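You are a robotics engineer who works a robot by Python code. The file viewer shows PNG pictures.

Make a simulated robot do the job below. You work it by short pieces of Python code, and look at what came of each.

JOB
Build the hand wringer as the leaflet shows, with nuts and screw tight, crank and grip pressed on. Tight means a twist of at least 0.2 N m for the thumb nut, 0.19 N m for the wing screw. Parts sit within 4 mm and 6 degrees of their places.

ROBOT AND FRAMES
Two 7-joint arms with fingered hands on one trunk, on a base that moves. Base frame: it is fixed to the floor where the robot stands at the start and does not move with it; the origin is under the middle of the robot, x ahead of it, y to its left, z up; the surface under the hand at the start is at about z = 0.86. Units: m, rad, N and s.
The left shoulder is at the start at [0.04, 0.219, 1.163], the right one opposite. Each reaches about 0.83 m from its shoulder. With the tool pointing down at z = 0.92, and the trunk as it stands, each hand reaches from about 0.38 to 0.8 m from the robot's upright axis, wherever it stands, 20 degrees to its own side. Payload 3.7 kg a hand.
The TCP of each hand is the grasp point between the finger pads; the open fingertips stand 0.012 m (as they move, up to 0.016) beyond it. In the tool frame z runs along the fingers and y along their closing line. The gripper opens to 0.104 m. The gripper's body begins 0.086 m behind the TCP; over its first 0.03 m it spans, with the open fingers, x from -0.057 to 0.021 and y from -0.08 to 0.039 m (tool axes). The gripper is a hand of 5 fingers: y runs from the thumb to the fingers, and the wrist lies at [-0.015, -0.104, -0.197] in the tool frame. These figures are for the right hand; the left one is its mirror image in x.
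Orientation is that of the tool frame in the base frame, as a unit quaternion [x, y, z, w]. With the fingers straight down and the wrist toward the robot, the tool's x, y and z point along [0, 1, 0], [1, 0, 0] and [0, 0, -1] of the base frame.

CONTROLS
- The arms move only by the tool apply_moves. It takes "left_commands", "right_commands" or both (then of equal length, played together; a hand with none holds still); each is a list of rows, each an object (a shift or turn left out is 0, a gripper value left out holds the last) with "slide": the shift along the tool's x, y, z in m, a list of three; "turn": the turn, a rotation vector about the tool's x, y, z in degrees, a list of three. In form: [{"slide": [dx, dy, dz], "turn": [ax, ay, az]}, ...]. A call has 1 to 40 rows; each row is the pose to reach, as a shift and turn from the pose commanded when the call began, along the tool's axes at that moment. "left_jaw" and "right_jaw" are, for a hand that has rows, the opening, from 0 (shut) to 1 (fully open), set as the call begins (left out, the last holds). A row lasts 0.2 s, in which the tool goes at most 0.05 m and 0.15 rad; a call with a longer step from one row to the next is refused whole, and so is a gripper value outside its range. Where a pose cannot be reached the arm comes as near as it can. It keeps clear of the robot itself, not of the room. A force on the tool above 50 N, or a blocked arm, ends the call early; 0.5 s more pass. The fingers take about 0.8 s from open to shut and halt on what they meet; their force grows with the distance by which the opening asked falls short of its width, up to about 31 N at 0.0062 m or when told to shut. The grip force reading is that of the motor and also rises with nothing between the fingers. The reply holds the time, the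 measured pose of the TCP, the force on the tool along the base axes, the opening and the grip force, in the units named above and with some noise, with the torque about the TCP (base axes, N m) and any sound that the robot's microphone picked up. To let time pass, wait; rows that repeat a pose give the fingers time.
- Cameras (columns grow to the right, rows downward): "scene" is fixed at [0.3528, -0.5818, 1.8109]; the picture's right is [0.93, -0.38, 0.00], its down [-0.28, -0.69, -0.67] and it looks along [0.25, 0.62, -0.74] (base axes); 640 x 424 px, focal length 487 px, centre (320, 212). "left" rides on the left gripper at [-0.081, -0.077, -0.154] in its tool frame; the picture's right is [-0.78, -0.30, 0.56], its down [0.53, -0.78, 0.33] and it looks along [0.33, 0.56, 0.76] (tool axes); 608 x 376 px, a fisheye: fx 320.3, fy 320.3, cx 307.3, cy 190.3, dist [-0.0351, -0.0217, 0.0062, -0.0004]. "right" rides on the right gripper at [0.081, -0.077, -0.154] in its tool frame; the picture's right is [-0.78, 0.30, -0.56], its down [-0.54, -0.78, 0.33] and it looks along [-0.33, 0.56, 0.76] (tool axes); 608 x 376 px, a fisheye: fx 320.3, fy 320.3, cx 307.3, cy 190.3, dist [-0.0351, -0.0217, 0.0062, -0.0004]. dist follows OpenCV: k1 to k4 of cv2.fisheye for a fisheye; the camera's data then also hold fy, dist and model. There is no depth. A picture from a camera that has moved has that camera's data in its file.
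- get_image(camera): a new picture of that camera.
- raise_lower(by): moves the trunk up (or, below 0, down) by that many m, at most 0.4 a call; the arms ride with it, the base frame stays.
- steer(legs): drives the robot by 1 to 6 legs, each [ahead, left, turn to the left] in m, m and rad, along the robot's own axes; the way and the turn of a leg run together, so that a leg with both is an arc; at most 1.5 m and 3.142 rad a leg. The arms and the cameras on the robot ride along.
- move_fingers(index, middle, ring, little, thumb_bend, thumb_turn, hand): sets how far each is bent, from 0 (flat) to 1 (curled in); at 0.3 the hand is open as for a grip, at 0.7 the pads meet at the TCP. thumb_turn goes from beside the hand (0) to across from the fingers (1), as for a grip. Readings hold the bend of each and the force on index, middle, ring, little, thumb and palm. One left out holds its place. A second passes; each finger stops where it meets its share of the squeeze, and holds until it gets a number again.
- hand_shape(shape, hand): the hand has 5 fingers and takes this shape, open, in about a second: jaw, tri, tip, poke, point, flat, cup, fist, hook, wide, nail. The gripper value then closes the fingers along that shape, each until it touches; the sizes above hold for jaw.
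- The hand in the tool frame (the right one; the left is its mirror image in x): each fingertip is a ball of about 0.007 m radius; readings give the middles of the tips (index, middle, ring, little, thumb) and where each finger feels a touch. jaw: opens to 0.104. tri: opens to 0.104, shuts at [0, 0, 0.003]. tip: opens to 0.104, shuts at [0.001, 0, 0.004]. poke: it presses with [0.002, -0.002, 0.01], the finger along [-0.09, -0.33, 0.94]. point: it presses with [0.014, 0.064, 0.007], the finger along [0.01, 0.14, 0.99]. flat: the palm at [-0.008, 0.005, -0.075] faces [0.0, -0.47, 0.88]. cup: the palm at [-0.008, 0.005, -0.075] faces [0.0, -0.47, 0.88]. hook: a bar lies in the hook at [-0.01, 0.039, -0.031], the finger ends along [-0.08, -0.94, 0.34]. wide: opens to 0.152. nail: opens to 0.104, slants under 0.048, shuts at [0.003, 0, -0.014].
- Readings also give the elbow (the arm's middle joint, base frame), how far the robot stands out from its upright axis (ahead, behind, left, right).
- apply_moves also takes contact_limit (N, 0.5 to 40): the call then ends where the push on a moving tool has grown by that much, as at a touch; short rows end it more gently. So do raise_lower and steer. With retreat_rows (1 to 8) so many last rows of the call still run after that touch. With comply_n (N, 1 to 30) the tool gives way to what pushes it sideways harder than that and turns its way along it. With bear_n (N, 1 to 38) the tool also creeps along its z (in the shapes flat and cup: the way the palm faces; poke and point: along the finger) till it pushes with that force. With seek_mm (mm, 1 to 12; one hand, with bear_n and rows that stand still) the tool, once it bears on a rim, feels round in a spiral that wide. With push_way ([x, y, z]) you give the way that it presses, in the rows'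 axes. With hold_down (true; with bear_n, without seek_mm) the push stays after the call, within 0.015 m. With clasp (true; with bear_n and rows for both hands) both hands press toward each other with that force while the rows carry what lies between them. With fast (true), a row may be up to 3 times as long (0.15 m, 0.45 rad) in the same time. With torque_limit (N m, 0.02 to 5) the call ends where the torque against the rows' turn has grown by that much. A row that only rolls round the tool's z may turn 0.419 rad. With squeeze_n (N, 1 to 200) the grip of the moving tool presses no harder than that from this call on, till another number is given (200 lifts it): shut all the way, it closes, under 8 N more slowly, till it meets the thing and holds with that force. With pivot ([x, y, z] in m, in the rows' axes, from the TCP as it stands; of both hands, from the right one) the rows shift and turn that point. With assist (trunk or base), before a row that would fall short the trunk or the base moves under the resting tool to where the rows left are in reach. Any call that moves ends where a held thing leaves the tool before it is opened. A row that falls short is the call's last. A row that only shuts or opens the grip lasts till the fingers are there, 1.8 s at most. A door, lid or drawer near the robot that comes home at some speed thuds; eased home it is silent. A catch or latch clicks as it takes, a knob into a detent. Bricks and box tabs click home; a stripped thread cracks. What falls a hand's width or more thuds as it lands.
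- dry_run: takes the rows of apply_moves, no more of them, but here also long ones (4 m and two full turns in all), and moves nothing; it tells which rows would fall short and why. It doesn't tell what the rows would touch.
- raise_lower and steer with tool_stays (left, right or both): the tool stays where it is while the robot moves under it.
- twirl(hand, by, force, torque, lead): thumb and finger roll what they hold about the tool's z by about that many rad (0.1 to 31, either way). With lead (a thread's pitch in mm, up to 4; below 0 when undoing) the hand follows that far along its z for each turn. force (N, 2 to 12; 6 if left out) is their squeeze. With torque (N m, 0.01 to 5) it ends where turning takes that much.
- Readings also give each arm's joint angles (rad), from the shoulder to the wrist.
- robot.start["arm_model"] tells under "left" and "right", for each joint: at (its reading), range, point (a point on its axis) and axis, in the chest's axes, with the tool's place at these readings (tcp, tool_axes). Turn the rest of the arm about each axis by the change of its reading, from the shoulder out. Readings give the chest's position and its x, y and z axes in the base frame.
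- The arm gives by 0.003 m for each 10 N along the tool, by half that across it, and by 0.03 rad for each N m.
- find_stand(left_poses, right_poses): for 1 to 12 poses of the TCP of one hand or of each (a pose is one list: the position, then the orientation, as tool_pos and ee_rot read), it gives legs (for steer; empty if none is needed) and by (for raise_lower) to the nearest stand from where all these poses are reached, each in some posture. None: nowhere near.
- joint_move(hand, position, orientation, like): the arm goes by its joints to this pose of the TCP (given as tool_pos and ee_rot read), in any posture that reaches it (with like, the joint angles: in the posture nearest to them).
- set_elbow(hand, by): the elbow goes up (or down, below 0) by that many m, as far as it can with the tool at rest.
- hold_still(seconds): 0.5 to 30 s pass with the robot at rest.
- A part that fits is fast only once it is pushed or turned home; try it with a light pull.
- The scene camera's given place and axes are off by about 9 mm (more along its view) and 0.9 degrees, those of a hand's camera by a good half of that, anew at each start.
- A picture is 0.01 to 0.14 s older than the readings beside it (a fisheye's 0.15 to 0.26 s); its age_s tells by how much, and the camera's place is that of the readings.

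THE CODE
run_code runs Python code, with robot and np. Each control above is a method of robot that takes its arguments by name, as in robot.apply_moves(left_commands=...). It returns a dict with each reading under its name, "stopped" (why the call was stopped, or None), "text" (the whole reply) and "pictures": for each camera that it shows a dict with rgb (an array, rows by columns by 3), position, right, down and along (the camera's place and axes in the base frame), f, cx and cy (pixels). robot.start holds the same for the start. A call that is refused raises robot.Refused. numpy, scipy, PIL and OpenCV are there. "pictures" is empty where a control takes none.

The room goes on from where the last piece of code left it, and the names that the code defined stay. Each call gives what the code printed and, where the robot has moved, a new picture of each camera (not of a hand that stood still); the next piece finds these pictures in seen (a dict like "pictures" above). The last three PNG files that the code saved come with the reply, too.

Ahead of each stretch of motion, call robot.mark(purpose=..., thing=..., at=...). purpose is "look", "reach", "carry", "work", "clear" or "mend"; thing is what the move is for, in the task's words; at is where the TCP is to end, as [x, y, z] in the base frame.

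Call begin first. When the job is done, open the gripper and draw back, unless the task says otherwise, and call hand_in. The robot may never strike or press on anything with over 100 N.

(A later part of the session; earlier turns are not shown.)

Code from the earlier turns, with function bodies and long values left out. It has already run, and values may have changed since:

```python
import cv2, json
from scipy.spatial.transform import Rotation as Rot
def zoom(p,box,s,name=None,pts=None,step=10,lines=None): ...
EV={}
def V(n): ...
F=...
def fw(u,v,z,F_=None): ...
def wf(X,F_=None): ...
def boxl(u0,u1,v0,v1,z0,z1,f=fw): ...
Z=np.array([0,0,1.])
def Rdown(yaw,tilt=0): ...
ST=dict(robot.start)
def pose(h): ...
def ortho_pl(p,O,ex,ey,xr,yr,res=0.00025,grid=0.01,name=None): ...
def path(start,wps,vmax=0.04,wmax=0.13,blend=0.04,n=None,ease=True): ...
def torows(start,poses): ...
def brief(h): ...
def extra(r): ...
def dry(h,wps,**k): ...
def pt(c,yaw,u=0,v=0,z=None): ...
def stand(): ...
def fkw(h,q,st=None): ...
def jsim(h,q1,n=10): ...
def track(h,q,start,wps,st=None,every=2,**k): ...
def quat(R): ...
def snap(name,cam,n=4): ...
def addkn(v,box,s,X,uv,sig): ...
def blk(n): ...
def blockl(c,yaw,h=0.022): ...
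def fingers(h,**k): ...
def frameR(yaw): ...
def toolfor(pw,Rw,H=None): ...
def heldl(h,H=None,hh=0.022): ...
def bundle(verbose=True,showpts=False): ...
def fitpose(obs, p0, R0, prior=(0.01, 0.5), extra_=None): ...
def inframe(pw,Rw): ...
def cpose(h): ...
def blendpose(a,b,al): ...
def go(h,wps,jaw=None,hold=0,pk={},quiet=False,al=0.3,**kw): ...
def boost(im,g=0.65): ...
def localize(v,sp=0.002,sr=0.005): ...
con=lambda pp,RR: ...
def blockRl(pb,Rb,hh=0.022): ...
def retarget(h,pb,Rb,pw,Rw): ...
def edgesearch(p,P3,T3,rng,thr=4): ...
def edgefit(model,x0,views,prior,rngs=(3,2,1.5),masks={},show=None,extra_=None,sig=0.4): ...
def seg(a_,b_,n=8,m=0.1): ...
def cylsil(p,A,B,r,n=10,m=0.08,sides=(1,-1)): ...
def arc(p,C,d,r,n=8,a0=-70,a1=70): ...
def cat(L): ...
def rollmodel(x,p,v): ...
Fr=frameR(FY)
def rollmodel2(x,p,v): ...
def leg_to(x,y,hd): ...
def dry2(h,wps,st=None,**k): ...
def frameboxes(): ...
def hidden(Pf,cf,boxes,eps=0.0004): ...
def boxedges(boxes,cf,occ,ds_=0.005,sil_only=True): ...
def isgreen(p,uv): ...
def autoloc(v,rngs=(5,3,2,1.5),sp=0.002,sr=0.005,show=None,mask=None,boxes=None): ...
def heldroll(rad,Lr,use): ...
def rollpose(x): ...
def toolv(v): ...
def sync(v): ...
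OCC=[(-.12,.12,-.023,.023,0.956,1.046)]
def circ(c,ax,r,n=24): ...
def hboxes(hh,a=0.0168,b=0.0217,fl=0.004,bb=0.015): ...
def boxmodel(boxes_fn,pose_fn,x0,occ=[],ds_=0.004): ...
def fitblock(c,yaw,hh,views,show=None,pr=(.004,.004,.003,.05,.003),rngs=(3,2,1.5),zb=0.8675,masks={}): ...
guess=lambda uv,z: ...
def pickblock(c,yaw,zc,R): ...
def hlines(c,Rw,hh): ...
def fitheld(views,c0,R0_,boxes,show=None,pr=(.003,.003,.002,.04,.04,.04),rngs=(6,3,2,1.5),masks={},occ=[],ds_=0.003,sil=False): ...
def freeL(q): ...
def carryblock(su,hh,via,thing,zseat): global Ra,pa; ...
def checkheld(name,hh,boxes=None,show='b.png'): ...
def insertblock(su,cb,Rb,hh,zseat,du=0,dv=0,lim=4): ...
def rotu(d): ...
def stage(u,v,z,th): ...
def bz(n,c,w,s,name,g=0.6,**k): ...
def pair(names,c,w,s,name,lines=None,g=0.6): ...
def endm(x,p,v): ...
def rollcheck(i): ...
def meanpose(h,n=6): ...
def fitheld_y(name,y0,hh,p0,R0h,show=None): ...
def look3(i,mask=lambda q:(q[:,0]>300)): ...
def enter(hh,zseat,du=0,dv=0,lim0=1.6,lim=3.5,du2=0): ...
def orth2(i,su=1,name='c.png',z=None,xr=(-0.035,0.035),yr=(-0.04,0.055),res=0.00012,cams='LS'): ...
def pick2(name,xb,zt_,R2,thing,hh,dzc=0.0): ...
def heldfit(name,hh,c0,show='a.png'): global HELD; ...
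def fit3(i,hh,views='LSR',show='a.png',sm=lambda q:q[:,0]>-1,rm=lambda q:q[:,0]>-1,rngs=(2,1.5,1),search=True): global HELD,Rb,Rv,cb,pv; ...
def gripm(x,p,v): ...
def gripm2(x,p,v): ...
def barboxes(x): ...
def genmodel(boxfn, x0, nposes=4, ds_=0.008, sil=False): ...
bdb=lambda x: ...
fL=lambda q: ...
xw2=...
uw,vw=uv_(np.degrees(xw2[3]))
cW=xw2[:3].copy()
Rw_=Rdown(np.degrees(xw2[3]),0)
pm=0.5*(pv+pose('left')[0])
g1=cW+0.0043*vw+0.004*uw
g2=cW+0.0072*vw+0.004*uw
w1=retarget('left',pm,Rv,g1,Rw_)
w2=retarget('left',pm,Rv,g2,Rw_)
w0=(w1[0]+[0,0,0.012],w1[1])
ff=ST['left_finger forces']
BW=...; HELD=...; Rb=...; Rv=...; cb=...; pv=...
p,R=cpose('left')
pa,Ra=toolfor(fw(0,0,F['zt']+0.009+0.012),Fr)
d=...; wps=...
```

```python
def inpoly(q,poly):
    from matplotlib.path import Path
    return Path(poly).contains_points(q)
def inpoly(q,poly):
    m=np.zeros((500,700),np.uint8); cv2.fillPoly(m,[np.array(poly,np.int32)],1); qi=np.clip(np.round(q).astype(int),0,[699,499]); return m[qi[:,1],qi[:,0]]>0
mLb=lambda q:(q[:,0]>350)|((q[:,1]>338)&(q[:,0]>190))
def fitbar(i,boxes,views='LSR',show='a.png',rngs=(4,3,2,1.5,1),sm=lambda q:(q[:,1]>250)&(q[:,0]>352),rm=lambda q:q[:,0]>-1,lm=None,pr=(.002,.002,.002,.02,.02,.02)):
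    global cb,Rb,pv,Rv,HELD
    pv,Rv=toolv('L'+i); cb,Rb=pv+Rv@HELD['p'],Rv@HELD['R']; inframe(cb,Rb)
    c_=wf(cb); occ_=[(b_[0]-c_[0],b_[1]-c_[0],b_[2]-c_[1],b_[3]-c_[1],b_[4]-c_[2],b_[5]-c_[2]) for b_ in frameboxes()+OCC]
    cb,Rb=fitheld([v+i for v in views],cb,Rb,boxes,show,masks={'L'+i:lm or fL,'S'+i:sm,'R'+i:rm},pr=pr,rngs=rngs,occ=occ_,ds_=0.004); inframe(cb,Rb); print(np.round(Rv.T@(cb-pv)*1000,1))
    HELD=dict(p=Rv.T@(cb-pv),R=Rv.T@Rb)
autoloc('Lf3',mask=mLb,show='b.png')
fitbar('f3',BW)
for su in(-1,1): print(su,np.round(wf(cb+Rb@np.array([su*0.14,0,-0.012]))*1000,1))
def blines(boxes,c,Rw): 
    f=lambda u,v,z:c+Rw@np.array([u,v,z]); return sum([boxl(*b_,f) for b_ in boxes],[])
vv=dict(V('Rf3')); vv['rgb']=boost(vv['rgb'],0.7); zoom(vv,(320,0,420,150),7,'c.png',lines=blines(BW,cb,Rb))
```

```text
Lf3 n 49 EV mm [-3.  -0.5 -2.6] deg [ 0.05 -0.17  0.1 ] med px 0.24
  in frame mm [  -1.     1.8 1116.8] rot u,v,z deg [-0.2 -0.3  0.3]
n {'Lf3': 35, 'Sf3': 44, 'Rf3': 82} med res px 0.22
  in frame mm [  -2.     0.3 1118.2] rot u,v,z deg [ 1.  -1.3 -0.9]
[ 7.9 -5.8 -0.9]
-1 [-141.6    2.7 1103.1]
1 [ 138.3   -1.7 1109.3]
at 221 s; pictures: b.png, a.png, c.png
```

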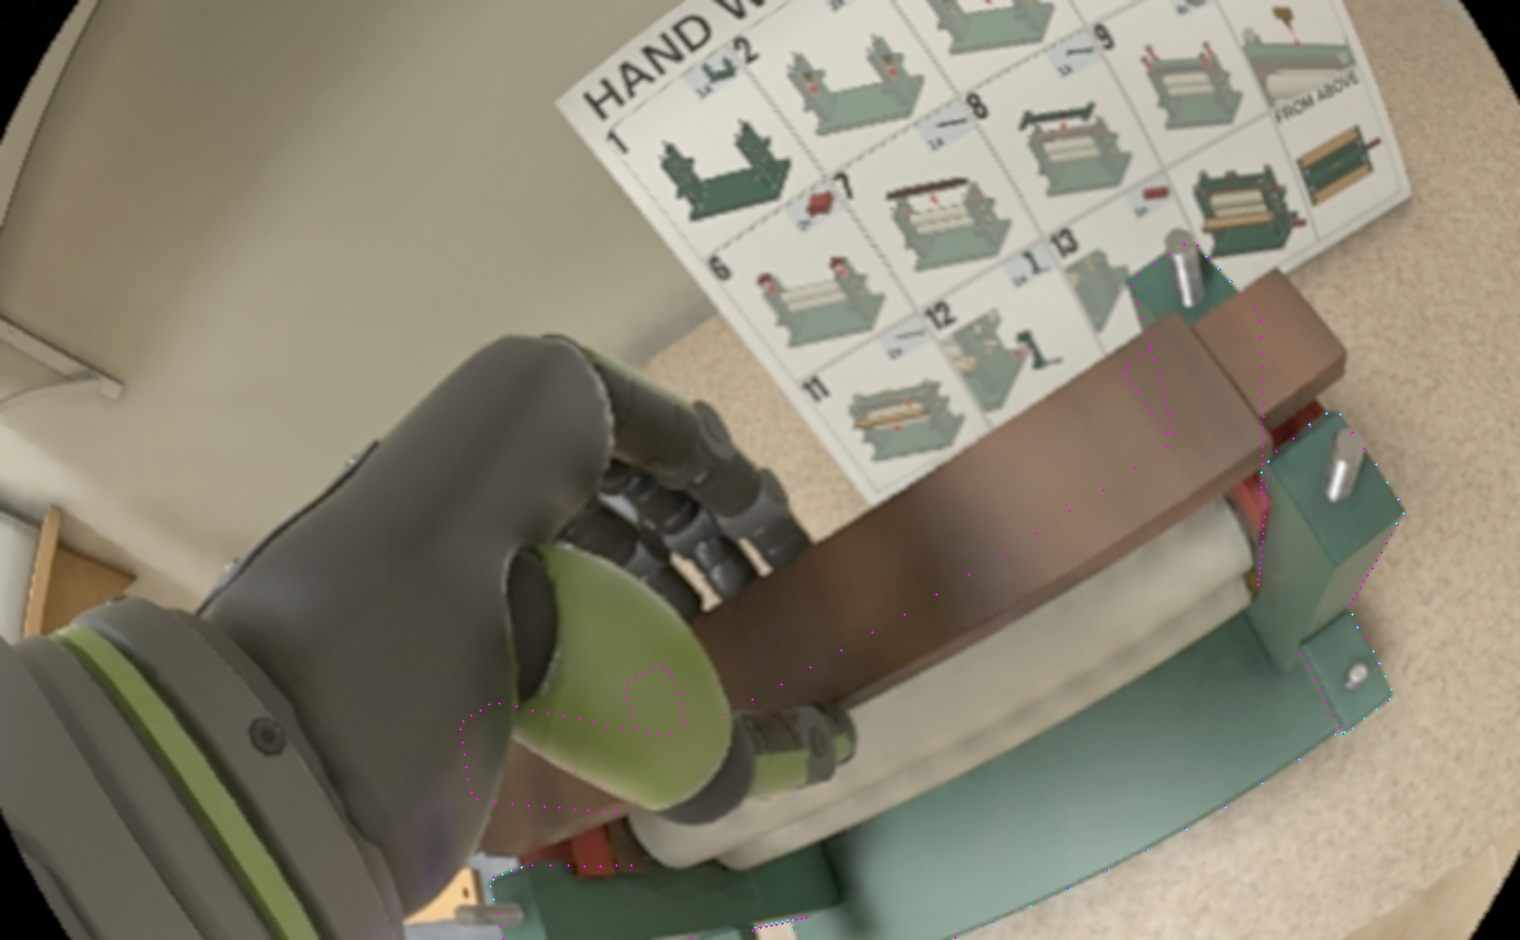

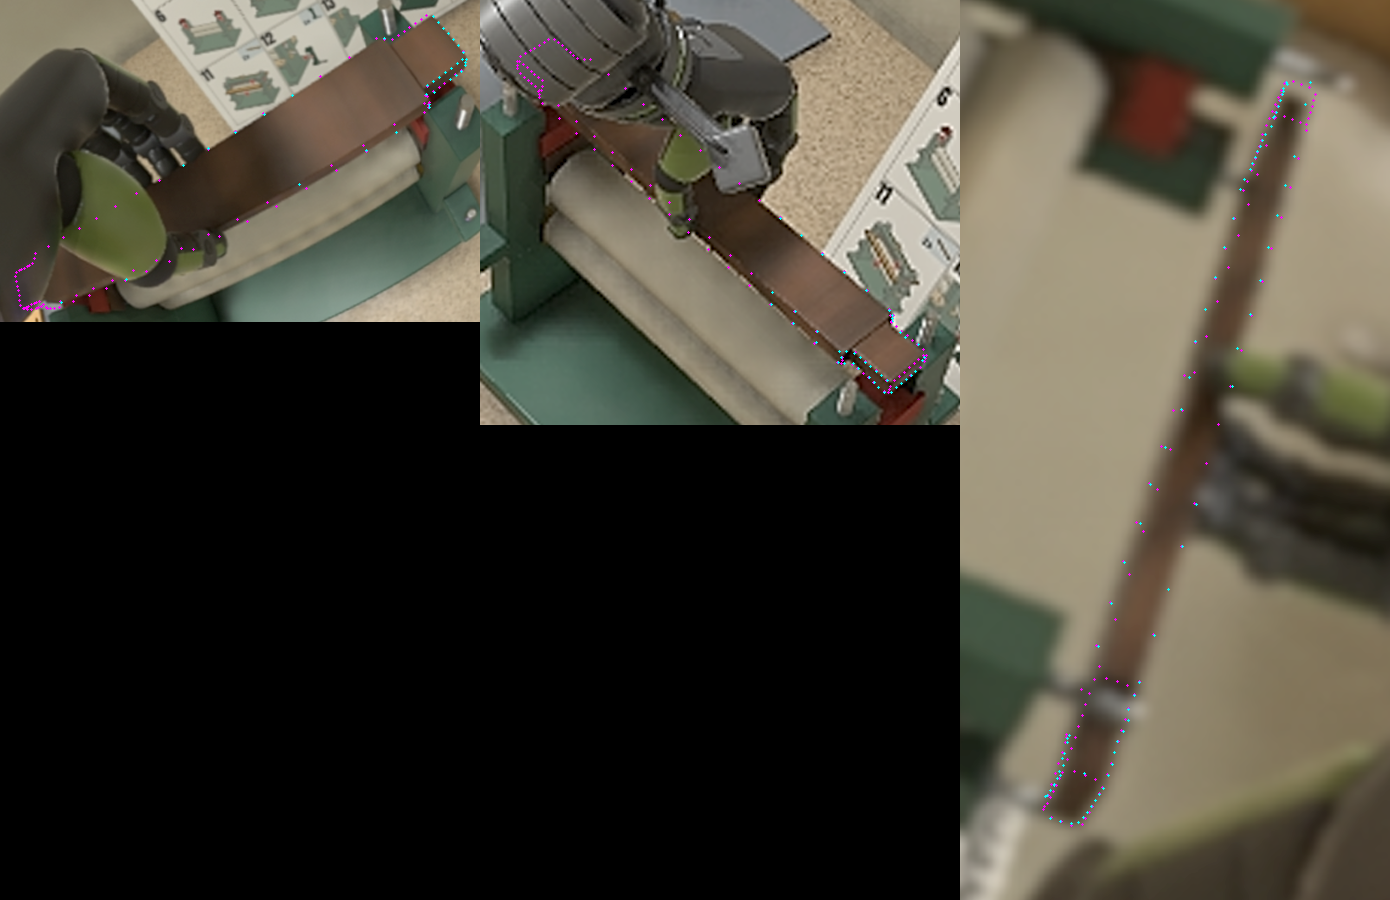

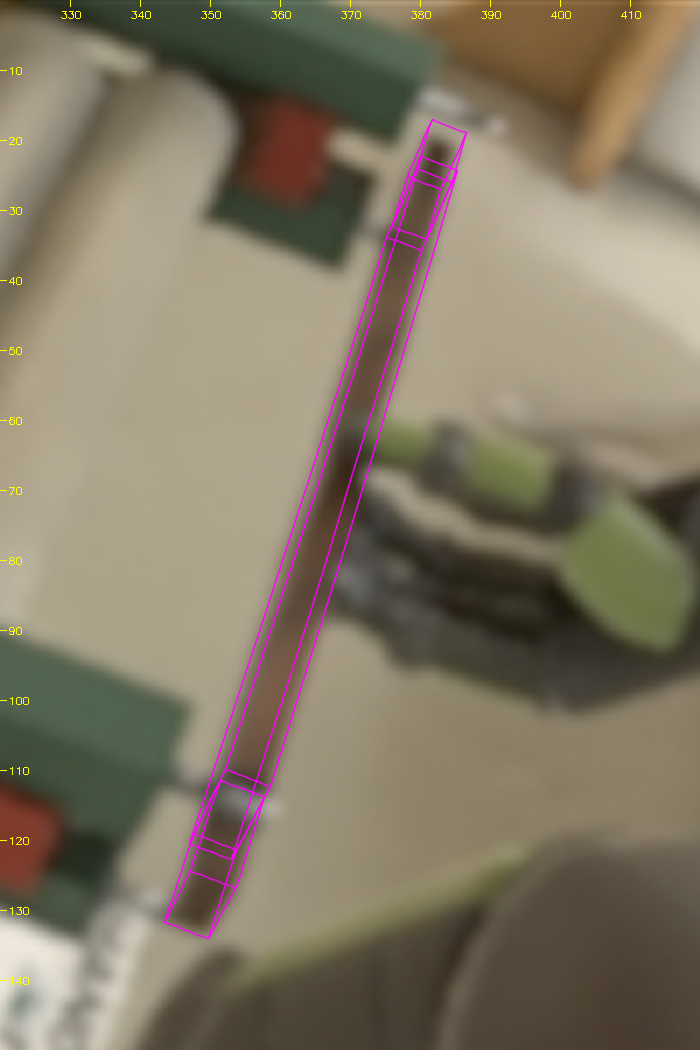

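```python
pt_,Rt_=retarget('left',cb,Rb,fw(0,0.0,F['zt']+0.004+0.012),Fr)
r=go('left',[(pt_,Rt_)],hold=3,al=0,pk=dict(vmax=0.005))
def look3(i,mask=lambda q:(q[:,0]>300)):
    L_,R_,S_='L'+i,'R'+i,'S'+i
    snap(L_,'left'); autoloc(L_,mask=mask)
    snap(R_,'right',6); EV[R_]=EV['Rb11'].copy(); autoloc(R_)
    snap(S_,'scene',6); EV[S_]=EV['Sf1'].copy(); autoloc(S_,sp=0.004,sr=0.004,rngs=(1.5,1))
look3('f4',mask=mLb)
BW=barboxes([0.1555,0.1272,0.0201,0.0145,0.0115])
fitbar('f4',BW,rngs=(3,2,1.5,1))
for su in(-1,1): print(su,np.round(wf(cb+Rb@np.array([su*0.14,0,-0.0115]))*1000,1))
orth2('f4',1,'b.png'); orth2('f4',-1,'c.png')
```

```text
>> left_mean force: [0.37, 0.01, -1.04] | left_touch: [[-0.0056, 0.0139, 0.0042], [0.0114, 0.0144, 0.0031], [0.0265, 0.0141, 0.0015], -, [0.0002, -0.0264, 0.0033]] | right_mean force: [0.04, 0.07, 0.23] | left joints allow a turn about the tool's z of: [3.142, -1.571]
left t 222.4 p [0.6347, -0.11, 1.1109] F [-1.3, -0.6, -0.9] M [0.0, 0.0, 0.02] w 0.027 ff [14.0, 3.2, 2.0, 0.0, 19.2, 0.0] q [2.087, 0.504, -1.758, 1.765, 1.417, -1.749, 1.859]
  err mm [-0.6 -1.  -0.3] deg [ 0.08 -0.22  0.25]
Lf4 n 43 EV mm [-2.5 -0.2 -1.7] deg [-0.02 -0.2   0.08] med px 0.16
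Rf4 n 96 EV mm [-1.1  1.5  0.8] deg [ 0.03  0.01 -0.05] med px 0.16
Sf4 n 119 EV mm [ 2.4 -0.9 -3.7] deg [0.11 0.04 0.1 ] med px 0.21
  in frame mm [   1.3    0.3 1110.8] rot u,v,z deg [ 0.4 -0.   0.3]
n {'Lf4': 31, 'Sf4': 29, 'Rf4': 96} med res px 0.22
  in frame mm [   0.9    1.1 1111.4] rot u,v,z deg [ 1.6 -0.2 -0.2]
[ 8.3 -5.  -1.5]
-1 [-139.1    1.9 1099.4]
1 [ 140.9    0.9 1100.5]
at 222 s; pictures: scene, left, a.png, b.png, c.png
```

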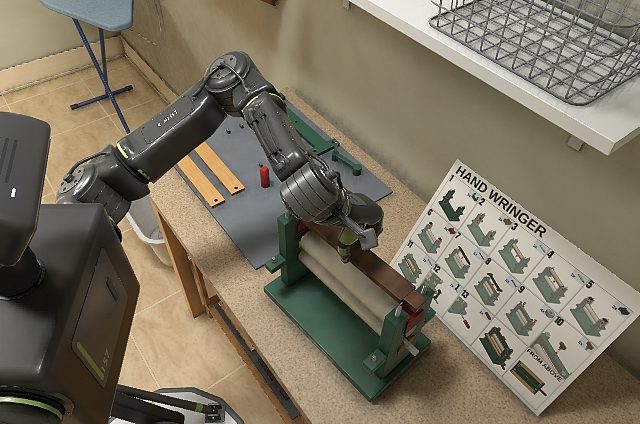

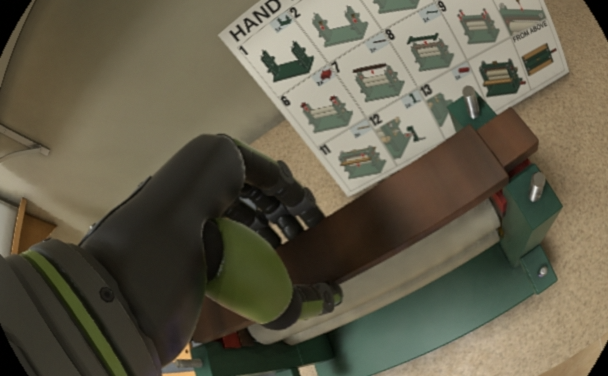

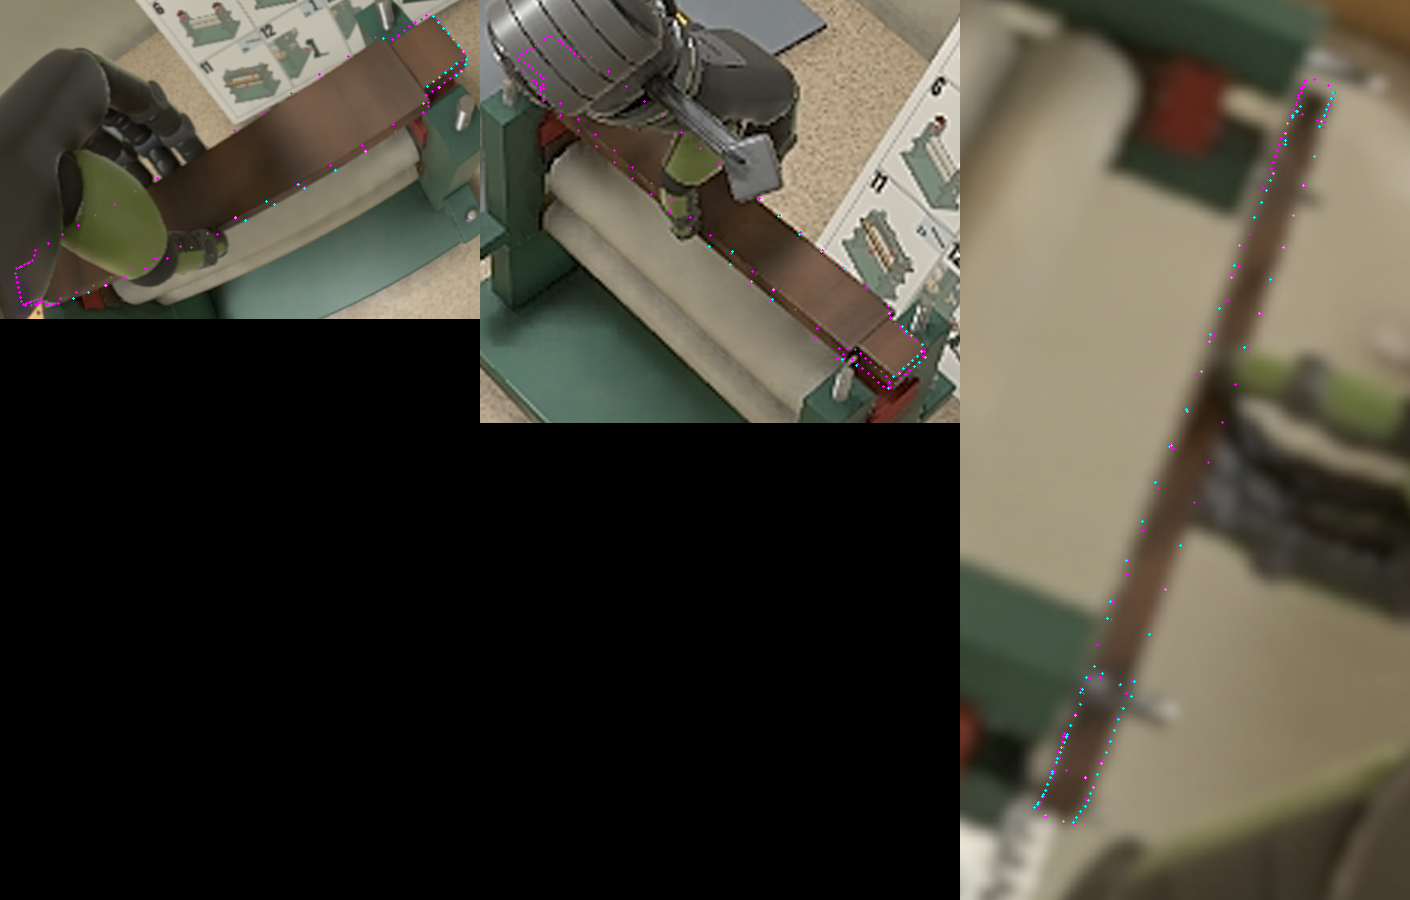

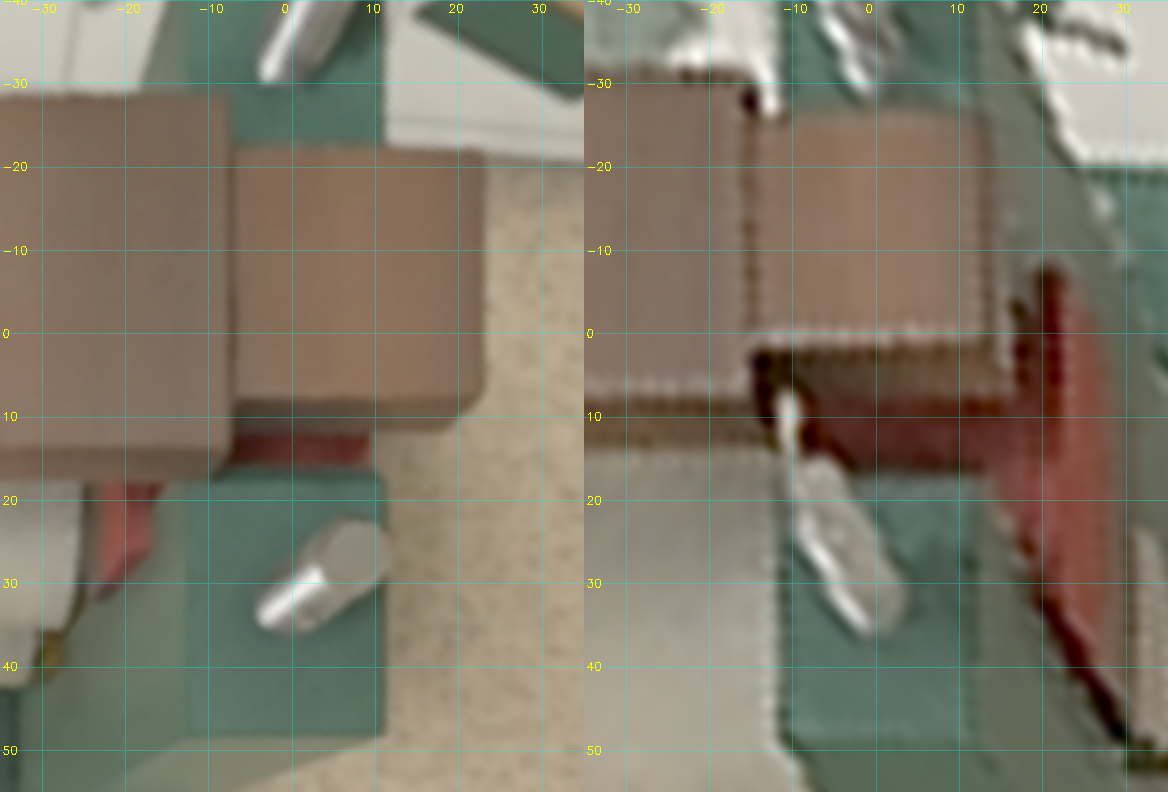

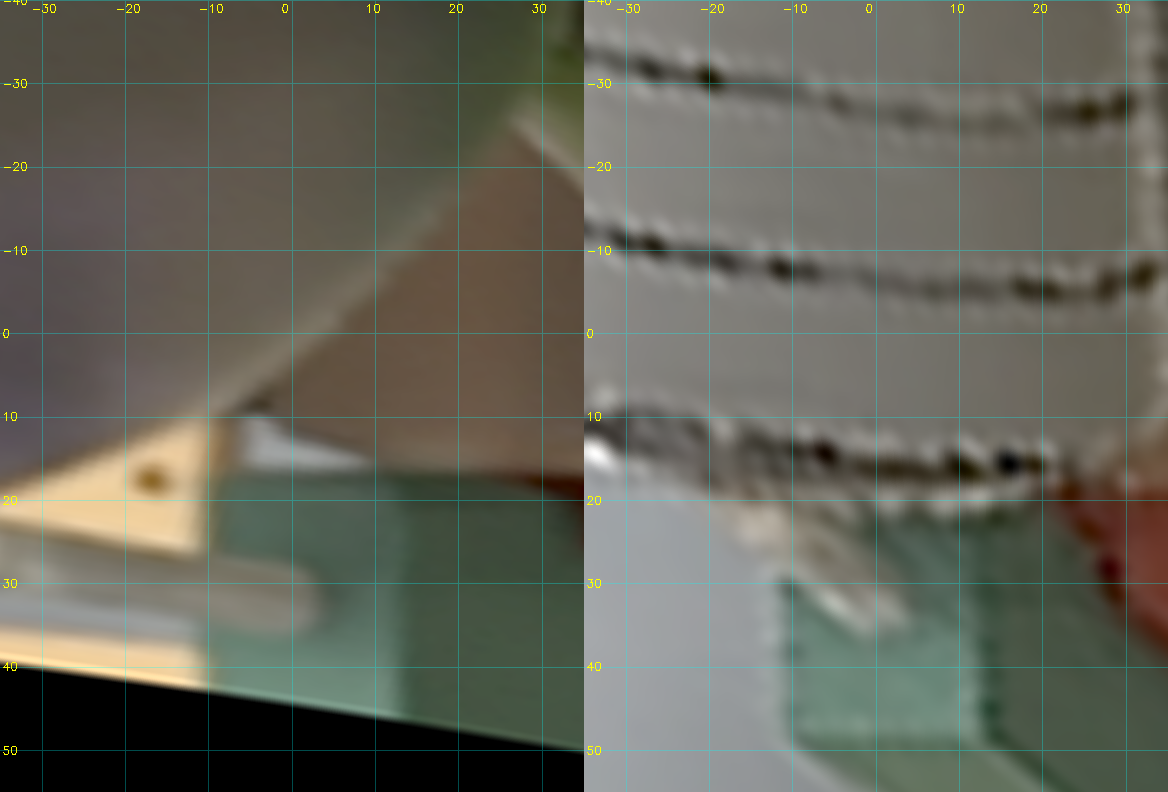

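```python
r=enter(0.0115,1.074,du=-0.0015,dv=-0.0014,lim0=1.5,lim=3)
```

```text
STOPPED: stopped in row 5 (left hand): the force on the tool changed by as much as was asked; the commanded pose now lies on the row's line, as far along as the tool got
  >> left_touch: [[-0.006, 0.0135, 0.0037], [0.0109, 0.0144, 0.004], [0.0274, 0.0136, 0.0014], -, [-0.0001, -0.0256, 0.0034]] | left joints allow a turn about the tool's z of: [3.316, -1.571] | stopped in row 5 (left hand): the force on the tool changed by as much as was asked; the commanded pose now lies on the row's line, as far along as the tool got
block bottom z 1.0963 F [ 0.3 -0.   0.6] tcp [   8.1    6.2 1107.3]
at 224 s; pictures: scene, left
```

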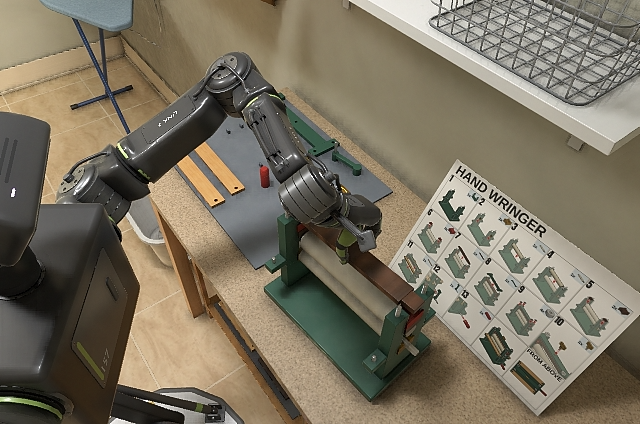

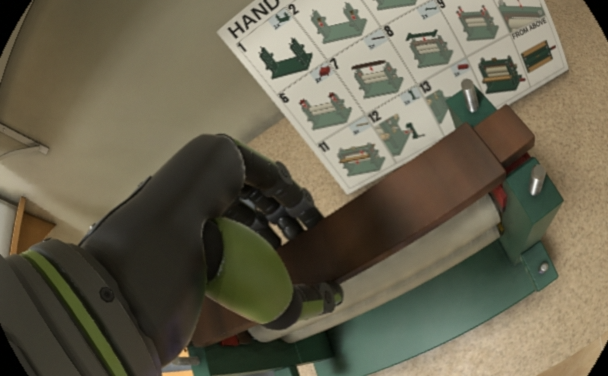

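```python
brief('left')
look3('f5',mask=mLb); fitbar('f5',BW,rngs=(4,3,2,1.5,1))
for su in(-1,1): print(su,np.round(wf(cb+Rb@np.array([su*0.14,0,-0.0115]))*1000,1))
orth2('f5',1,'b.png'); orth2('f5',-1,'c.png')
```

```text
left t 223.9 p [0.6338, -0.1103, 1.1073] F [0.1, -0.3, 0.6] M [0.02, 0.05, 0.01] w 0.0269 ff [13.7, 3.5, 2.7, 0.0, 19.7, 0.0] q [2.082, 0.506, -1.758, 1.777, 1.414, -1.749, 1.869]
Lf5 n 42 EV mm [-0.6  2.4 -0.5] deg [-0.25  0.03 -0.04] med px 0.17
Rf5 n 98 EV mm [-2.4  0.8 -3.8] deg [ 0.34 -0.02 -0.13] med px 0.14
Sf5 n 119 EV mm [ 2.2 -1.  -3.8] deg [0.12 0.02 0.1 ] med px 0.22
  in frame mm [  -0.8    0.4 1108.3] rot u,v,z deg [ 1.2 -0.4 -0.3]
n {'Lf5': 52, 'Sf5': 28, 'Rf5': 61} med res px 0.24
  in frame mm [   0.5    1.2 1105.2] rot u,v,z deg [-2.2  0.3  1.2]
[ 7.  -4.2  1.5]
-1 [-139.5   -2.2 1094.7]
1 [ 140.4    3.7 1092.8]
at 224 s; pictures: a.png, b.png, c.png
```

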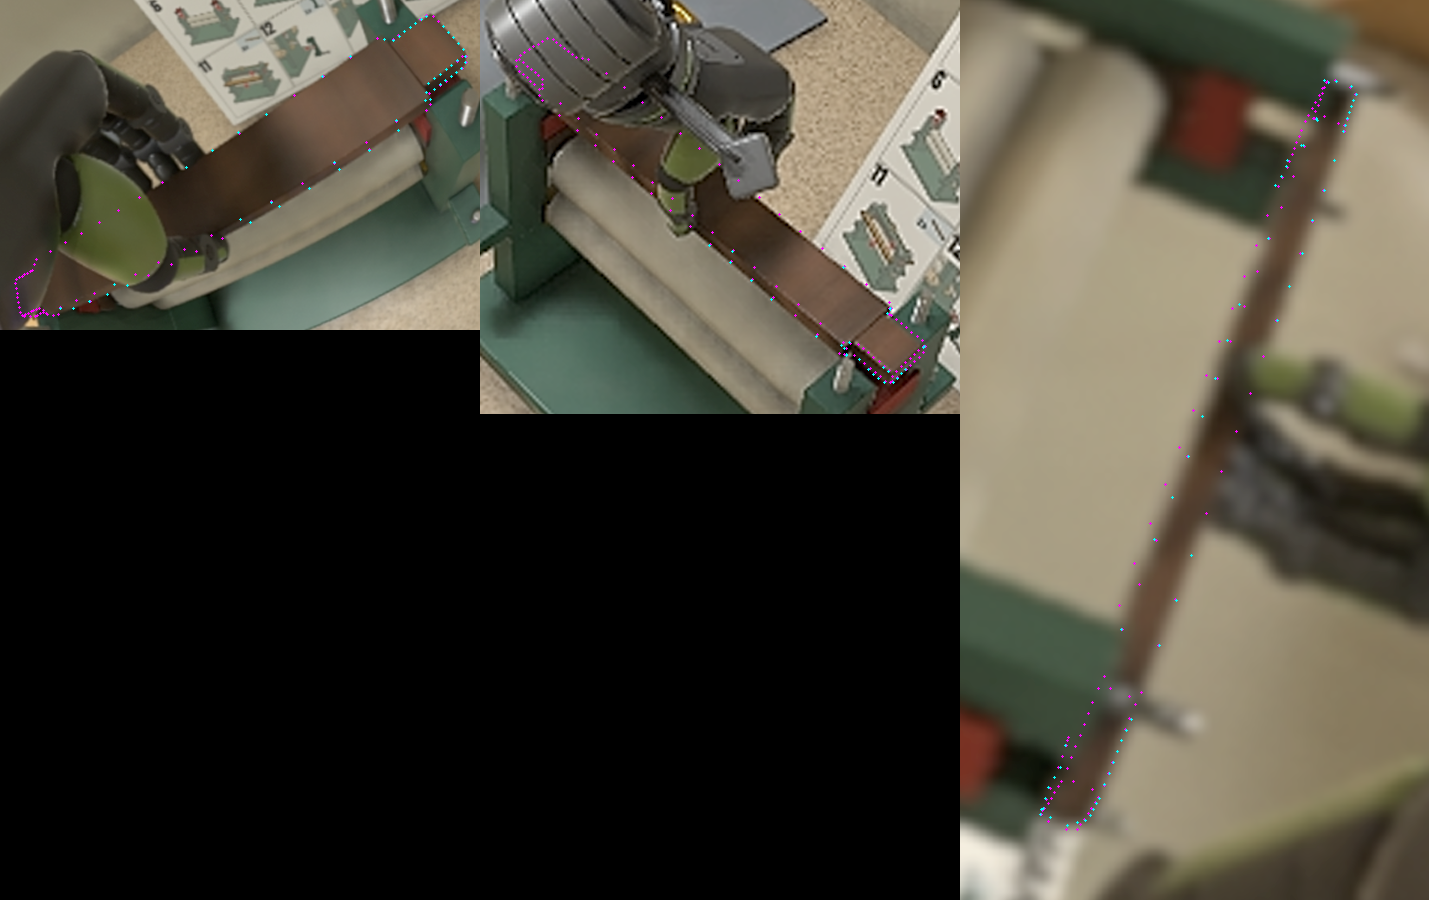

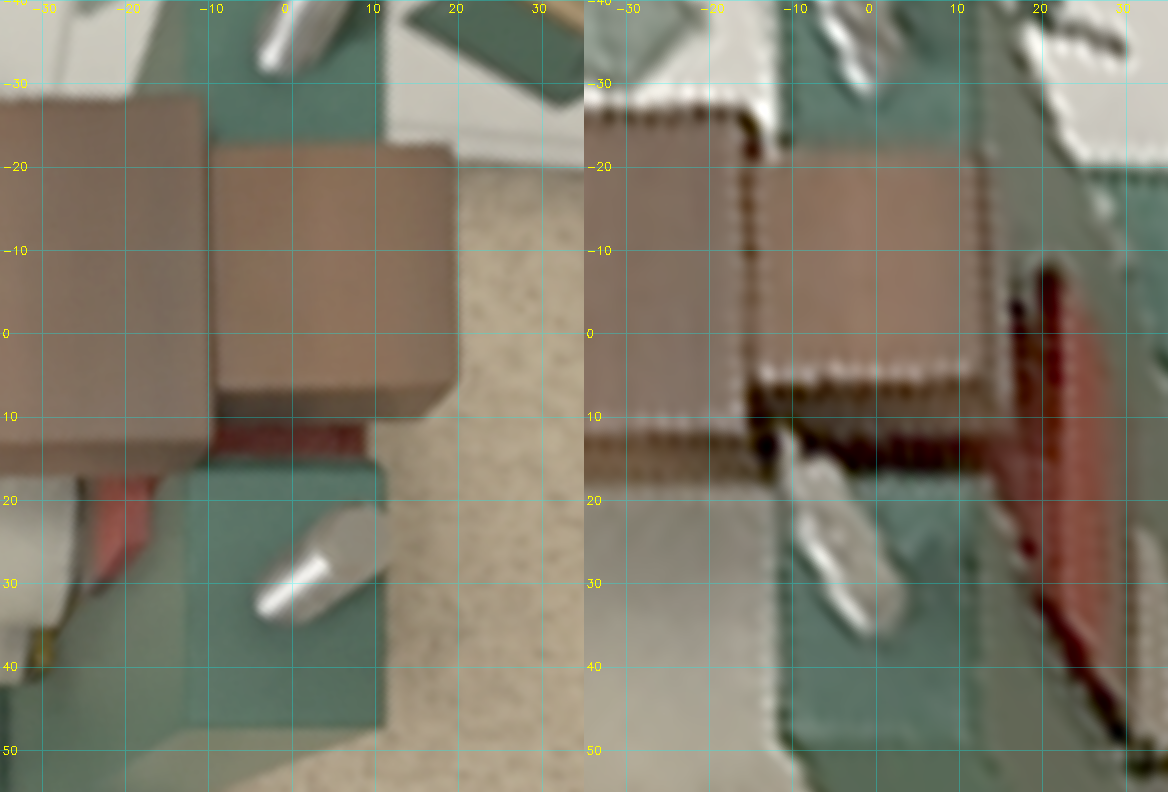

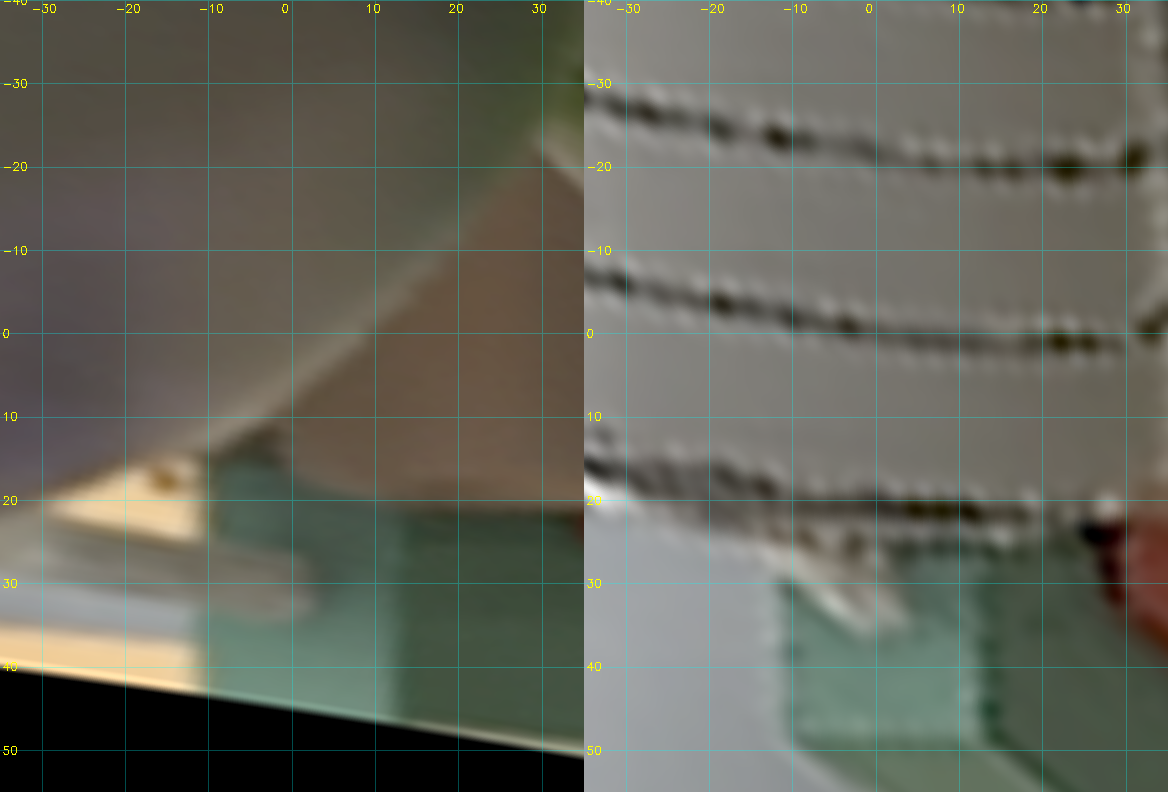

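```python
p,R=cpose('left'); D=Rot.from_rotvec(Z*np.radians(-1.25)).as_matrix()
c_=p+R@HELD['p']
r=go('left',[(c_+D@(p-c_)+[0,0,0.0012]-0.0007*Fr[:,0]-0.0003*Fr[:,1],D@R)],hold=3,al=0)
look3('f6',mask=mLb); fitbar('f6',BW,rngs=(3,2,1.5,1))
for su in(-1,1): print(su,np.round(wf(cb+Rb@np.array([su*0.14,0,-0.0115]))*1000,1))
orth2('f6',1,'b.png'); orth2('f6',-1,'c.png',cams='L',xr=(-0.03,0.06))
```

```text
>> left_mean force: [-0.06, 0.08, -1.4] | left_touch: [[-0.0068, 0.0134, 0.0048], [0.0109, 0.0139, 0.0049], [0.027, 0.0142, 0.0002], -, [0.0007, -0.0265, 0.0024]] | right_mean force: [0.24, -0.07, -0.15] | left joints allow a turn about the tool's z of: [3.316, -1.571]
left t 224.8 p [0.6323, -0.1107, 1.1066] F [0.0, 0.1, -1.3] M [-0.01, -0.01, 0.01] w 0.0268 ff [13.7, 3.5, 2.6, 0.0, 19.6, 0.0] q [2.082, 0.515, -1.754, 1.787, 1.41, -1.74, 1.847]
  err mm [-0.9 -0.8 -1.9] deg [-0.01 -0.01 -0.22]
Lf6 n 47 EV mm [-3.   0.1 -2.9] deg [ 0.03 -0.12  0.06] med px 0.25
Rf6 n 91 EV mm [-2.1  1.3 -0.3] deg [ 0.08  0.07 -0.11] med px 0.15
Sf6 n 118 EV mm [ 1.7 -2.  -4.6] deg [ 0.18 -0.    0.09] med px 0.21
  in frame mm [   0.4   -0.7 1105.4] rot u,v,z deg [-2.   0.7 -0.2]
n {'Lf6': 41, 'Sf6': 52, 'Rf6': 57} med res px 0.28
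  in frame mm [  -0.3   -1.  1106.4] rot u,v,z deg [-1.9 -0.1 -0.4]
[ 7.8 -4.5  0.5]
-1 [-140.3   -0.3 1094.6]
1 [ 139.7   -2.5 1095.3]
at 225 s; pictures: scene, a.png, b.png, c.png
```

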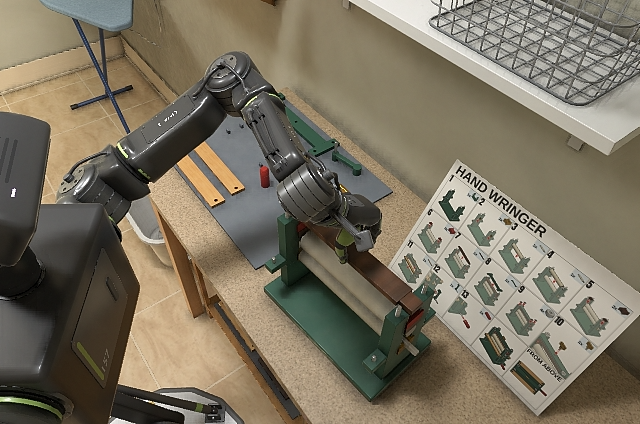

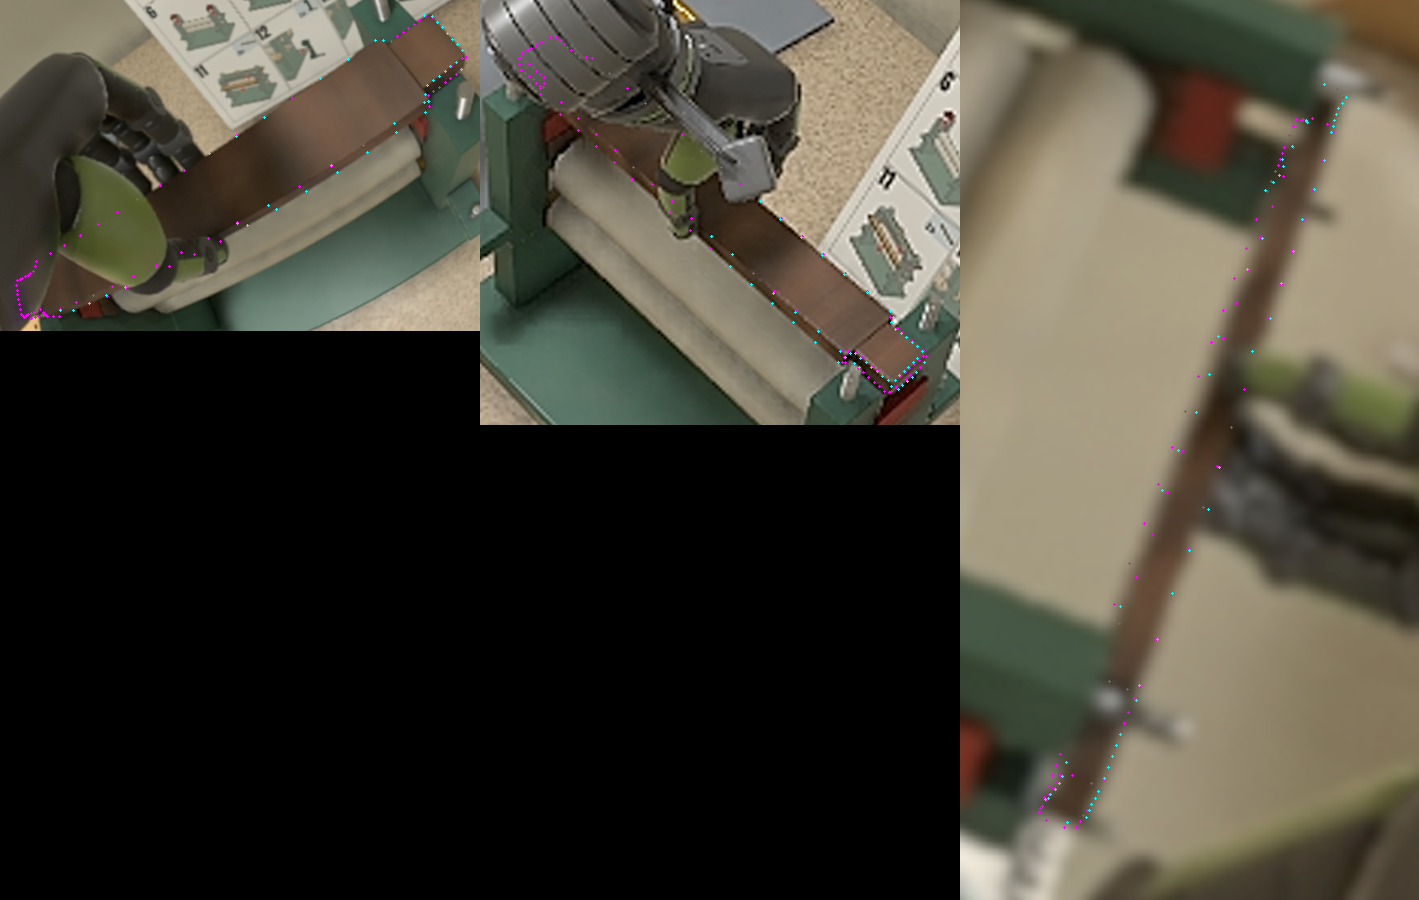

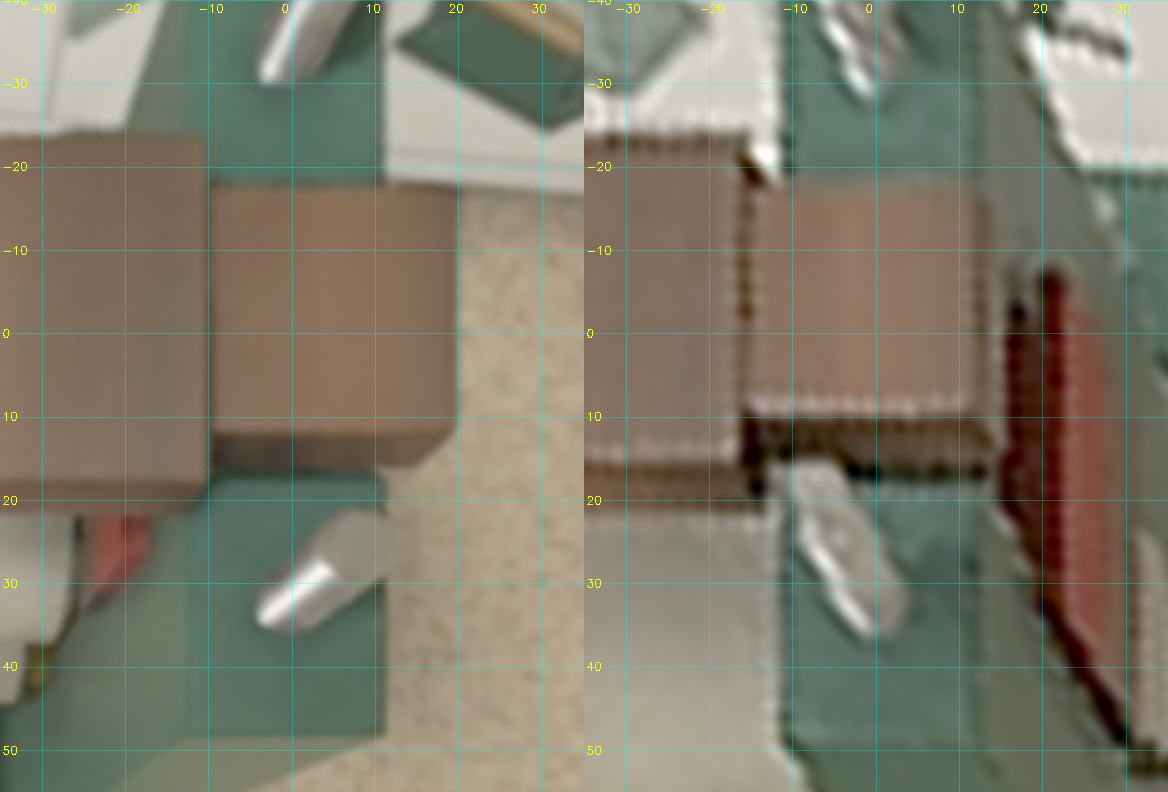

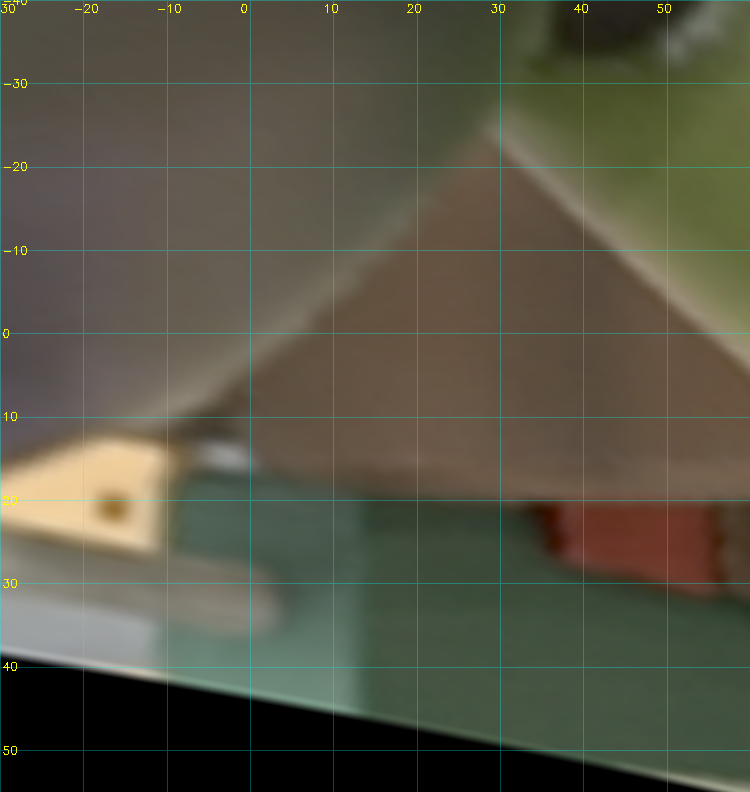

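```python
r=enter(0.0115,1.074,dv=0.0007,lim0=1.8,lim=3)
```

```text
>> left_touch: [[-0.0057, 0.0138, 0.0033], [0.011, 0.0139, 0.004], [0.0274, 0.0135, 0.0013], -, [0.0001, -0.0253, 0.0027]] | left joints allow a turn about the tool's z of: [3.316, -1.745]
  >> left_touch: [[-0.0048, 0.0143, 0.0039], [0.0107, 0.0142, 0.0036], [0.0283, 0.0139, 0.0005], -, [0.0014, -0.0259, 0.003]] | left joints allow a turn about the tool's z of: [3.491, -1.745]
left t 227.1 p [0.6342, -0.1092, 1.0875] F [0.1, 0.5, 1.8] M [0.05, -0.03, 0.08] w 0.0274 ff [14.0, 3.6, 3.0, 0.0, 20.1, 0.1] q [2.047, 0.522, -1.77, 1.815, 1.375, -1.721, 1.878]
  err mm [0.4 0.4 1.9] deg [-0.01 -0.01 -0.15]
block bottom z 1.0758 F [-0.4  0.3  1.8] tcp [   7.2    7.  1087.5]
at 227 s; pictures: scene, left
```

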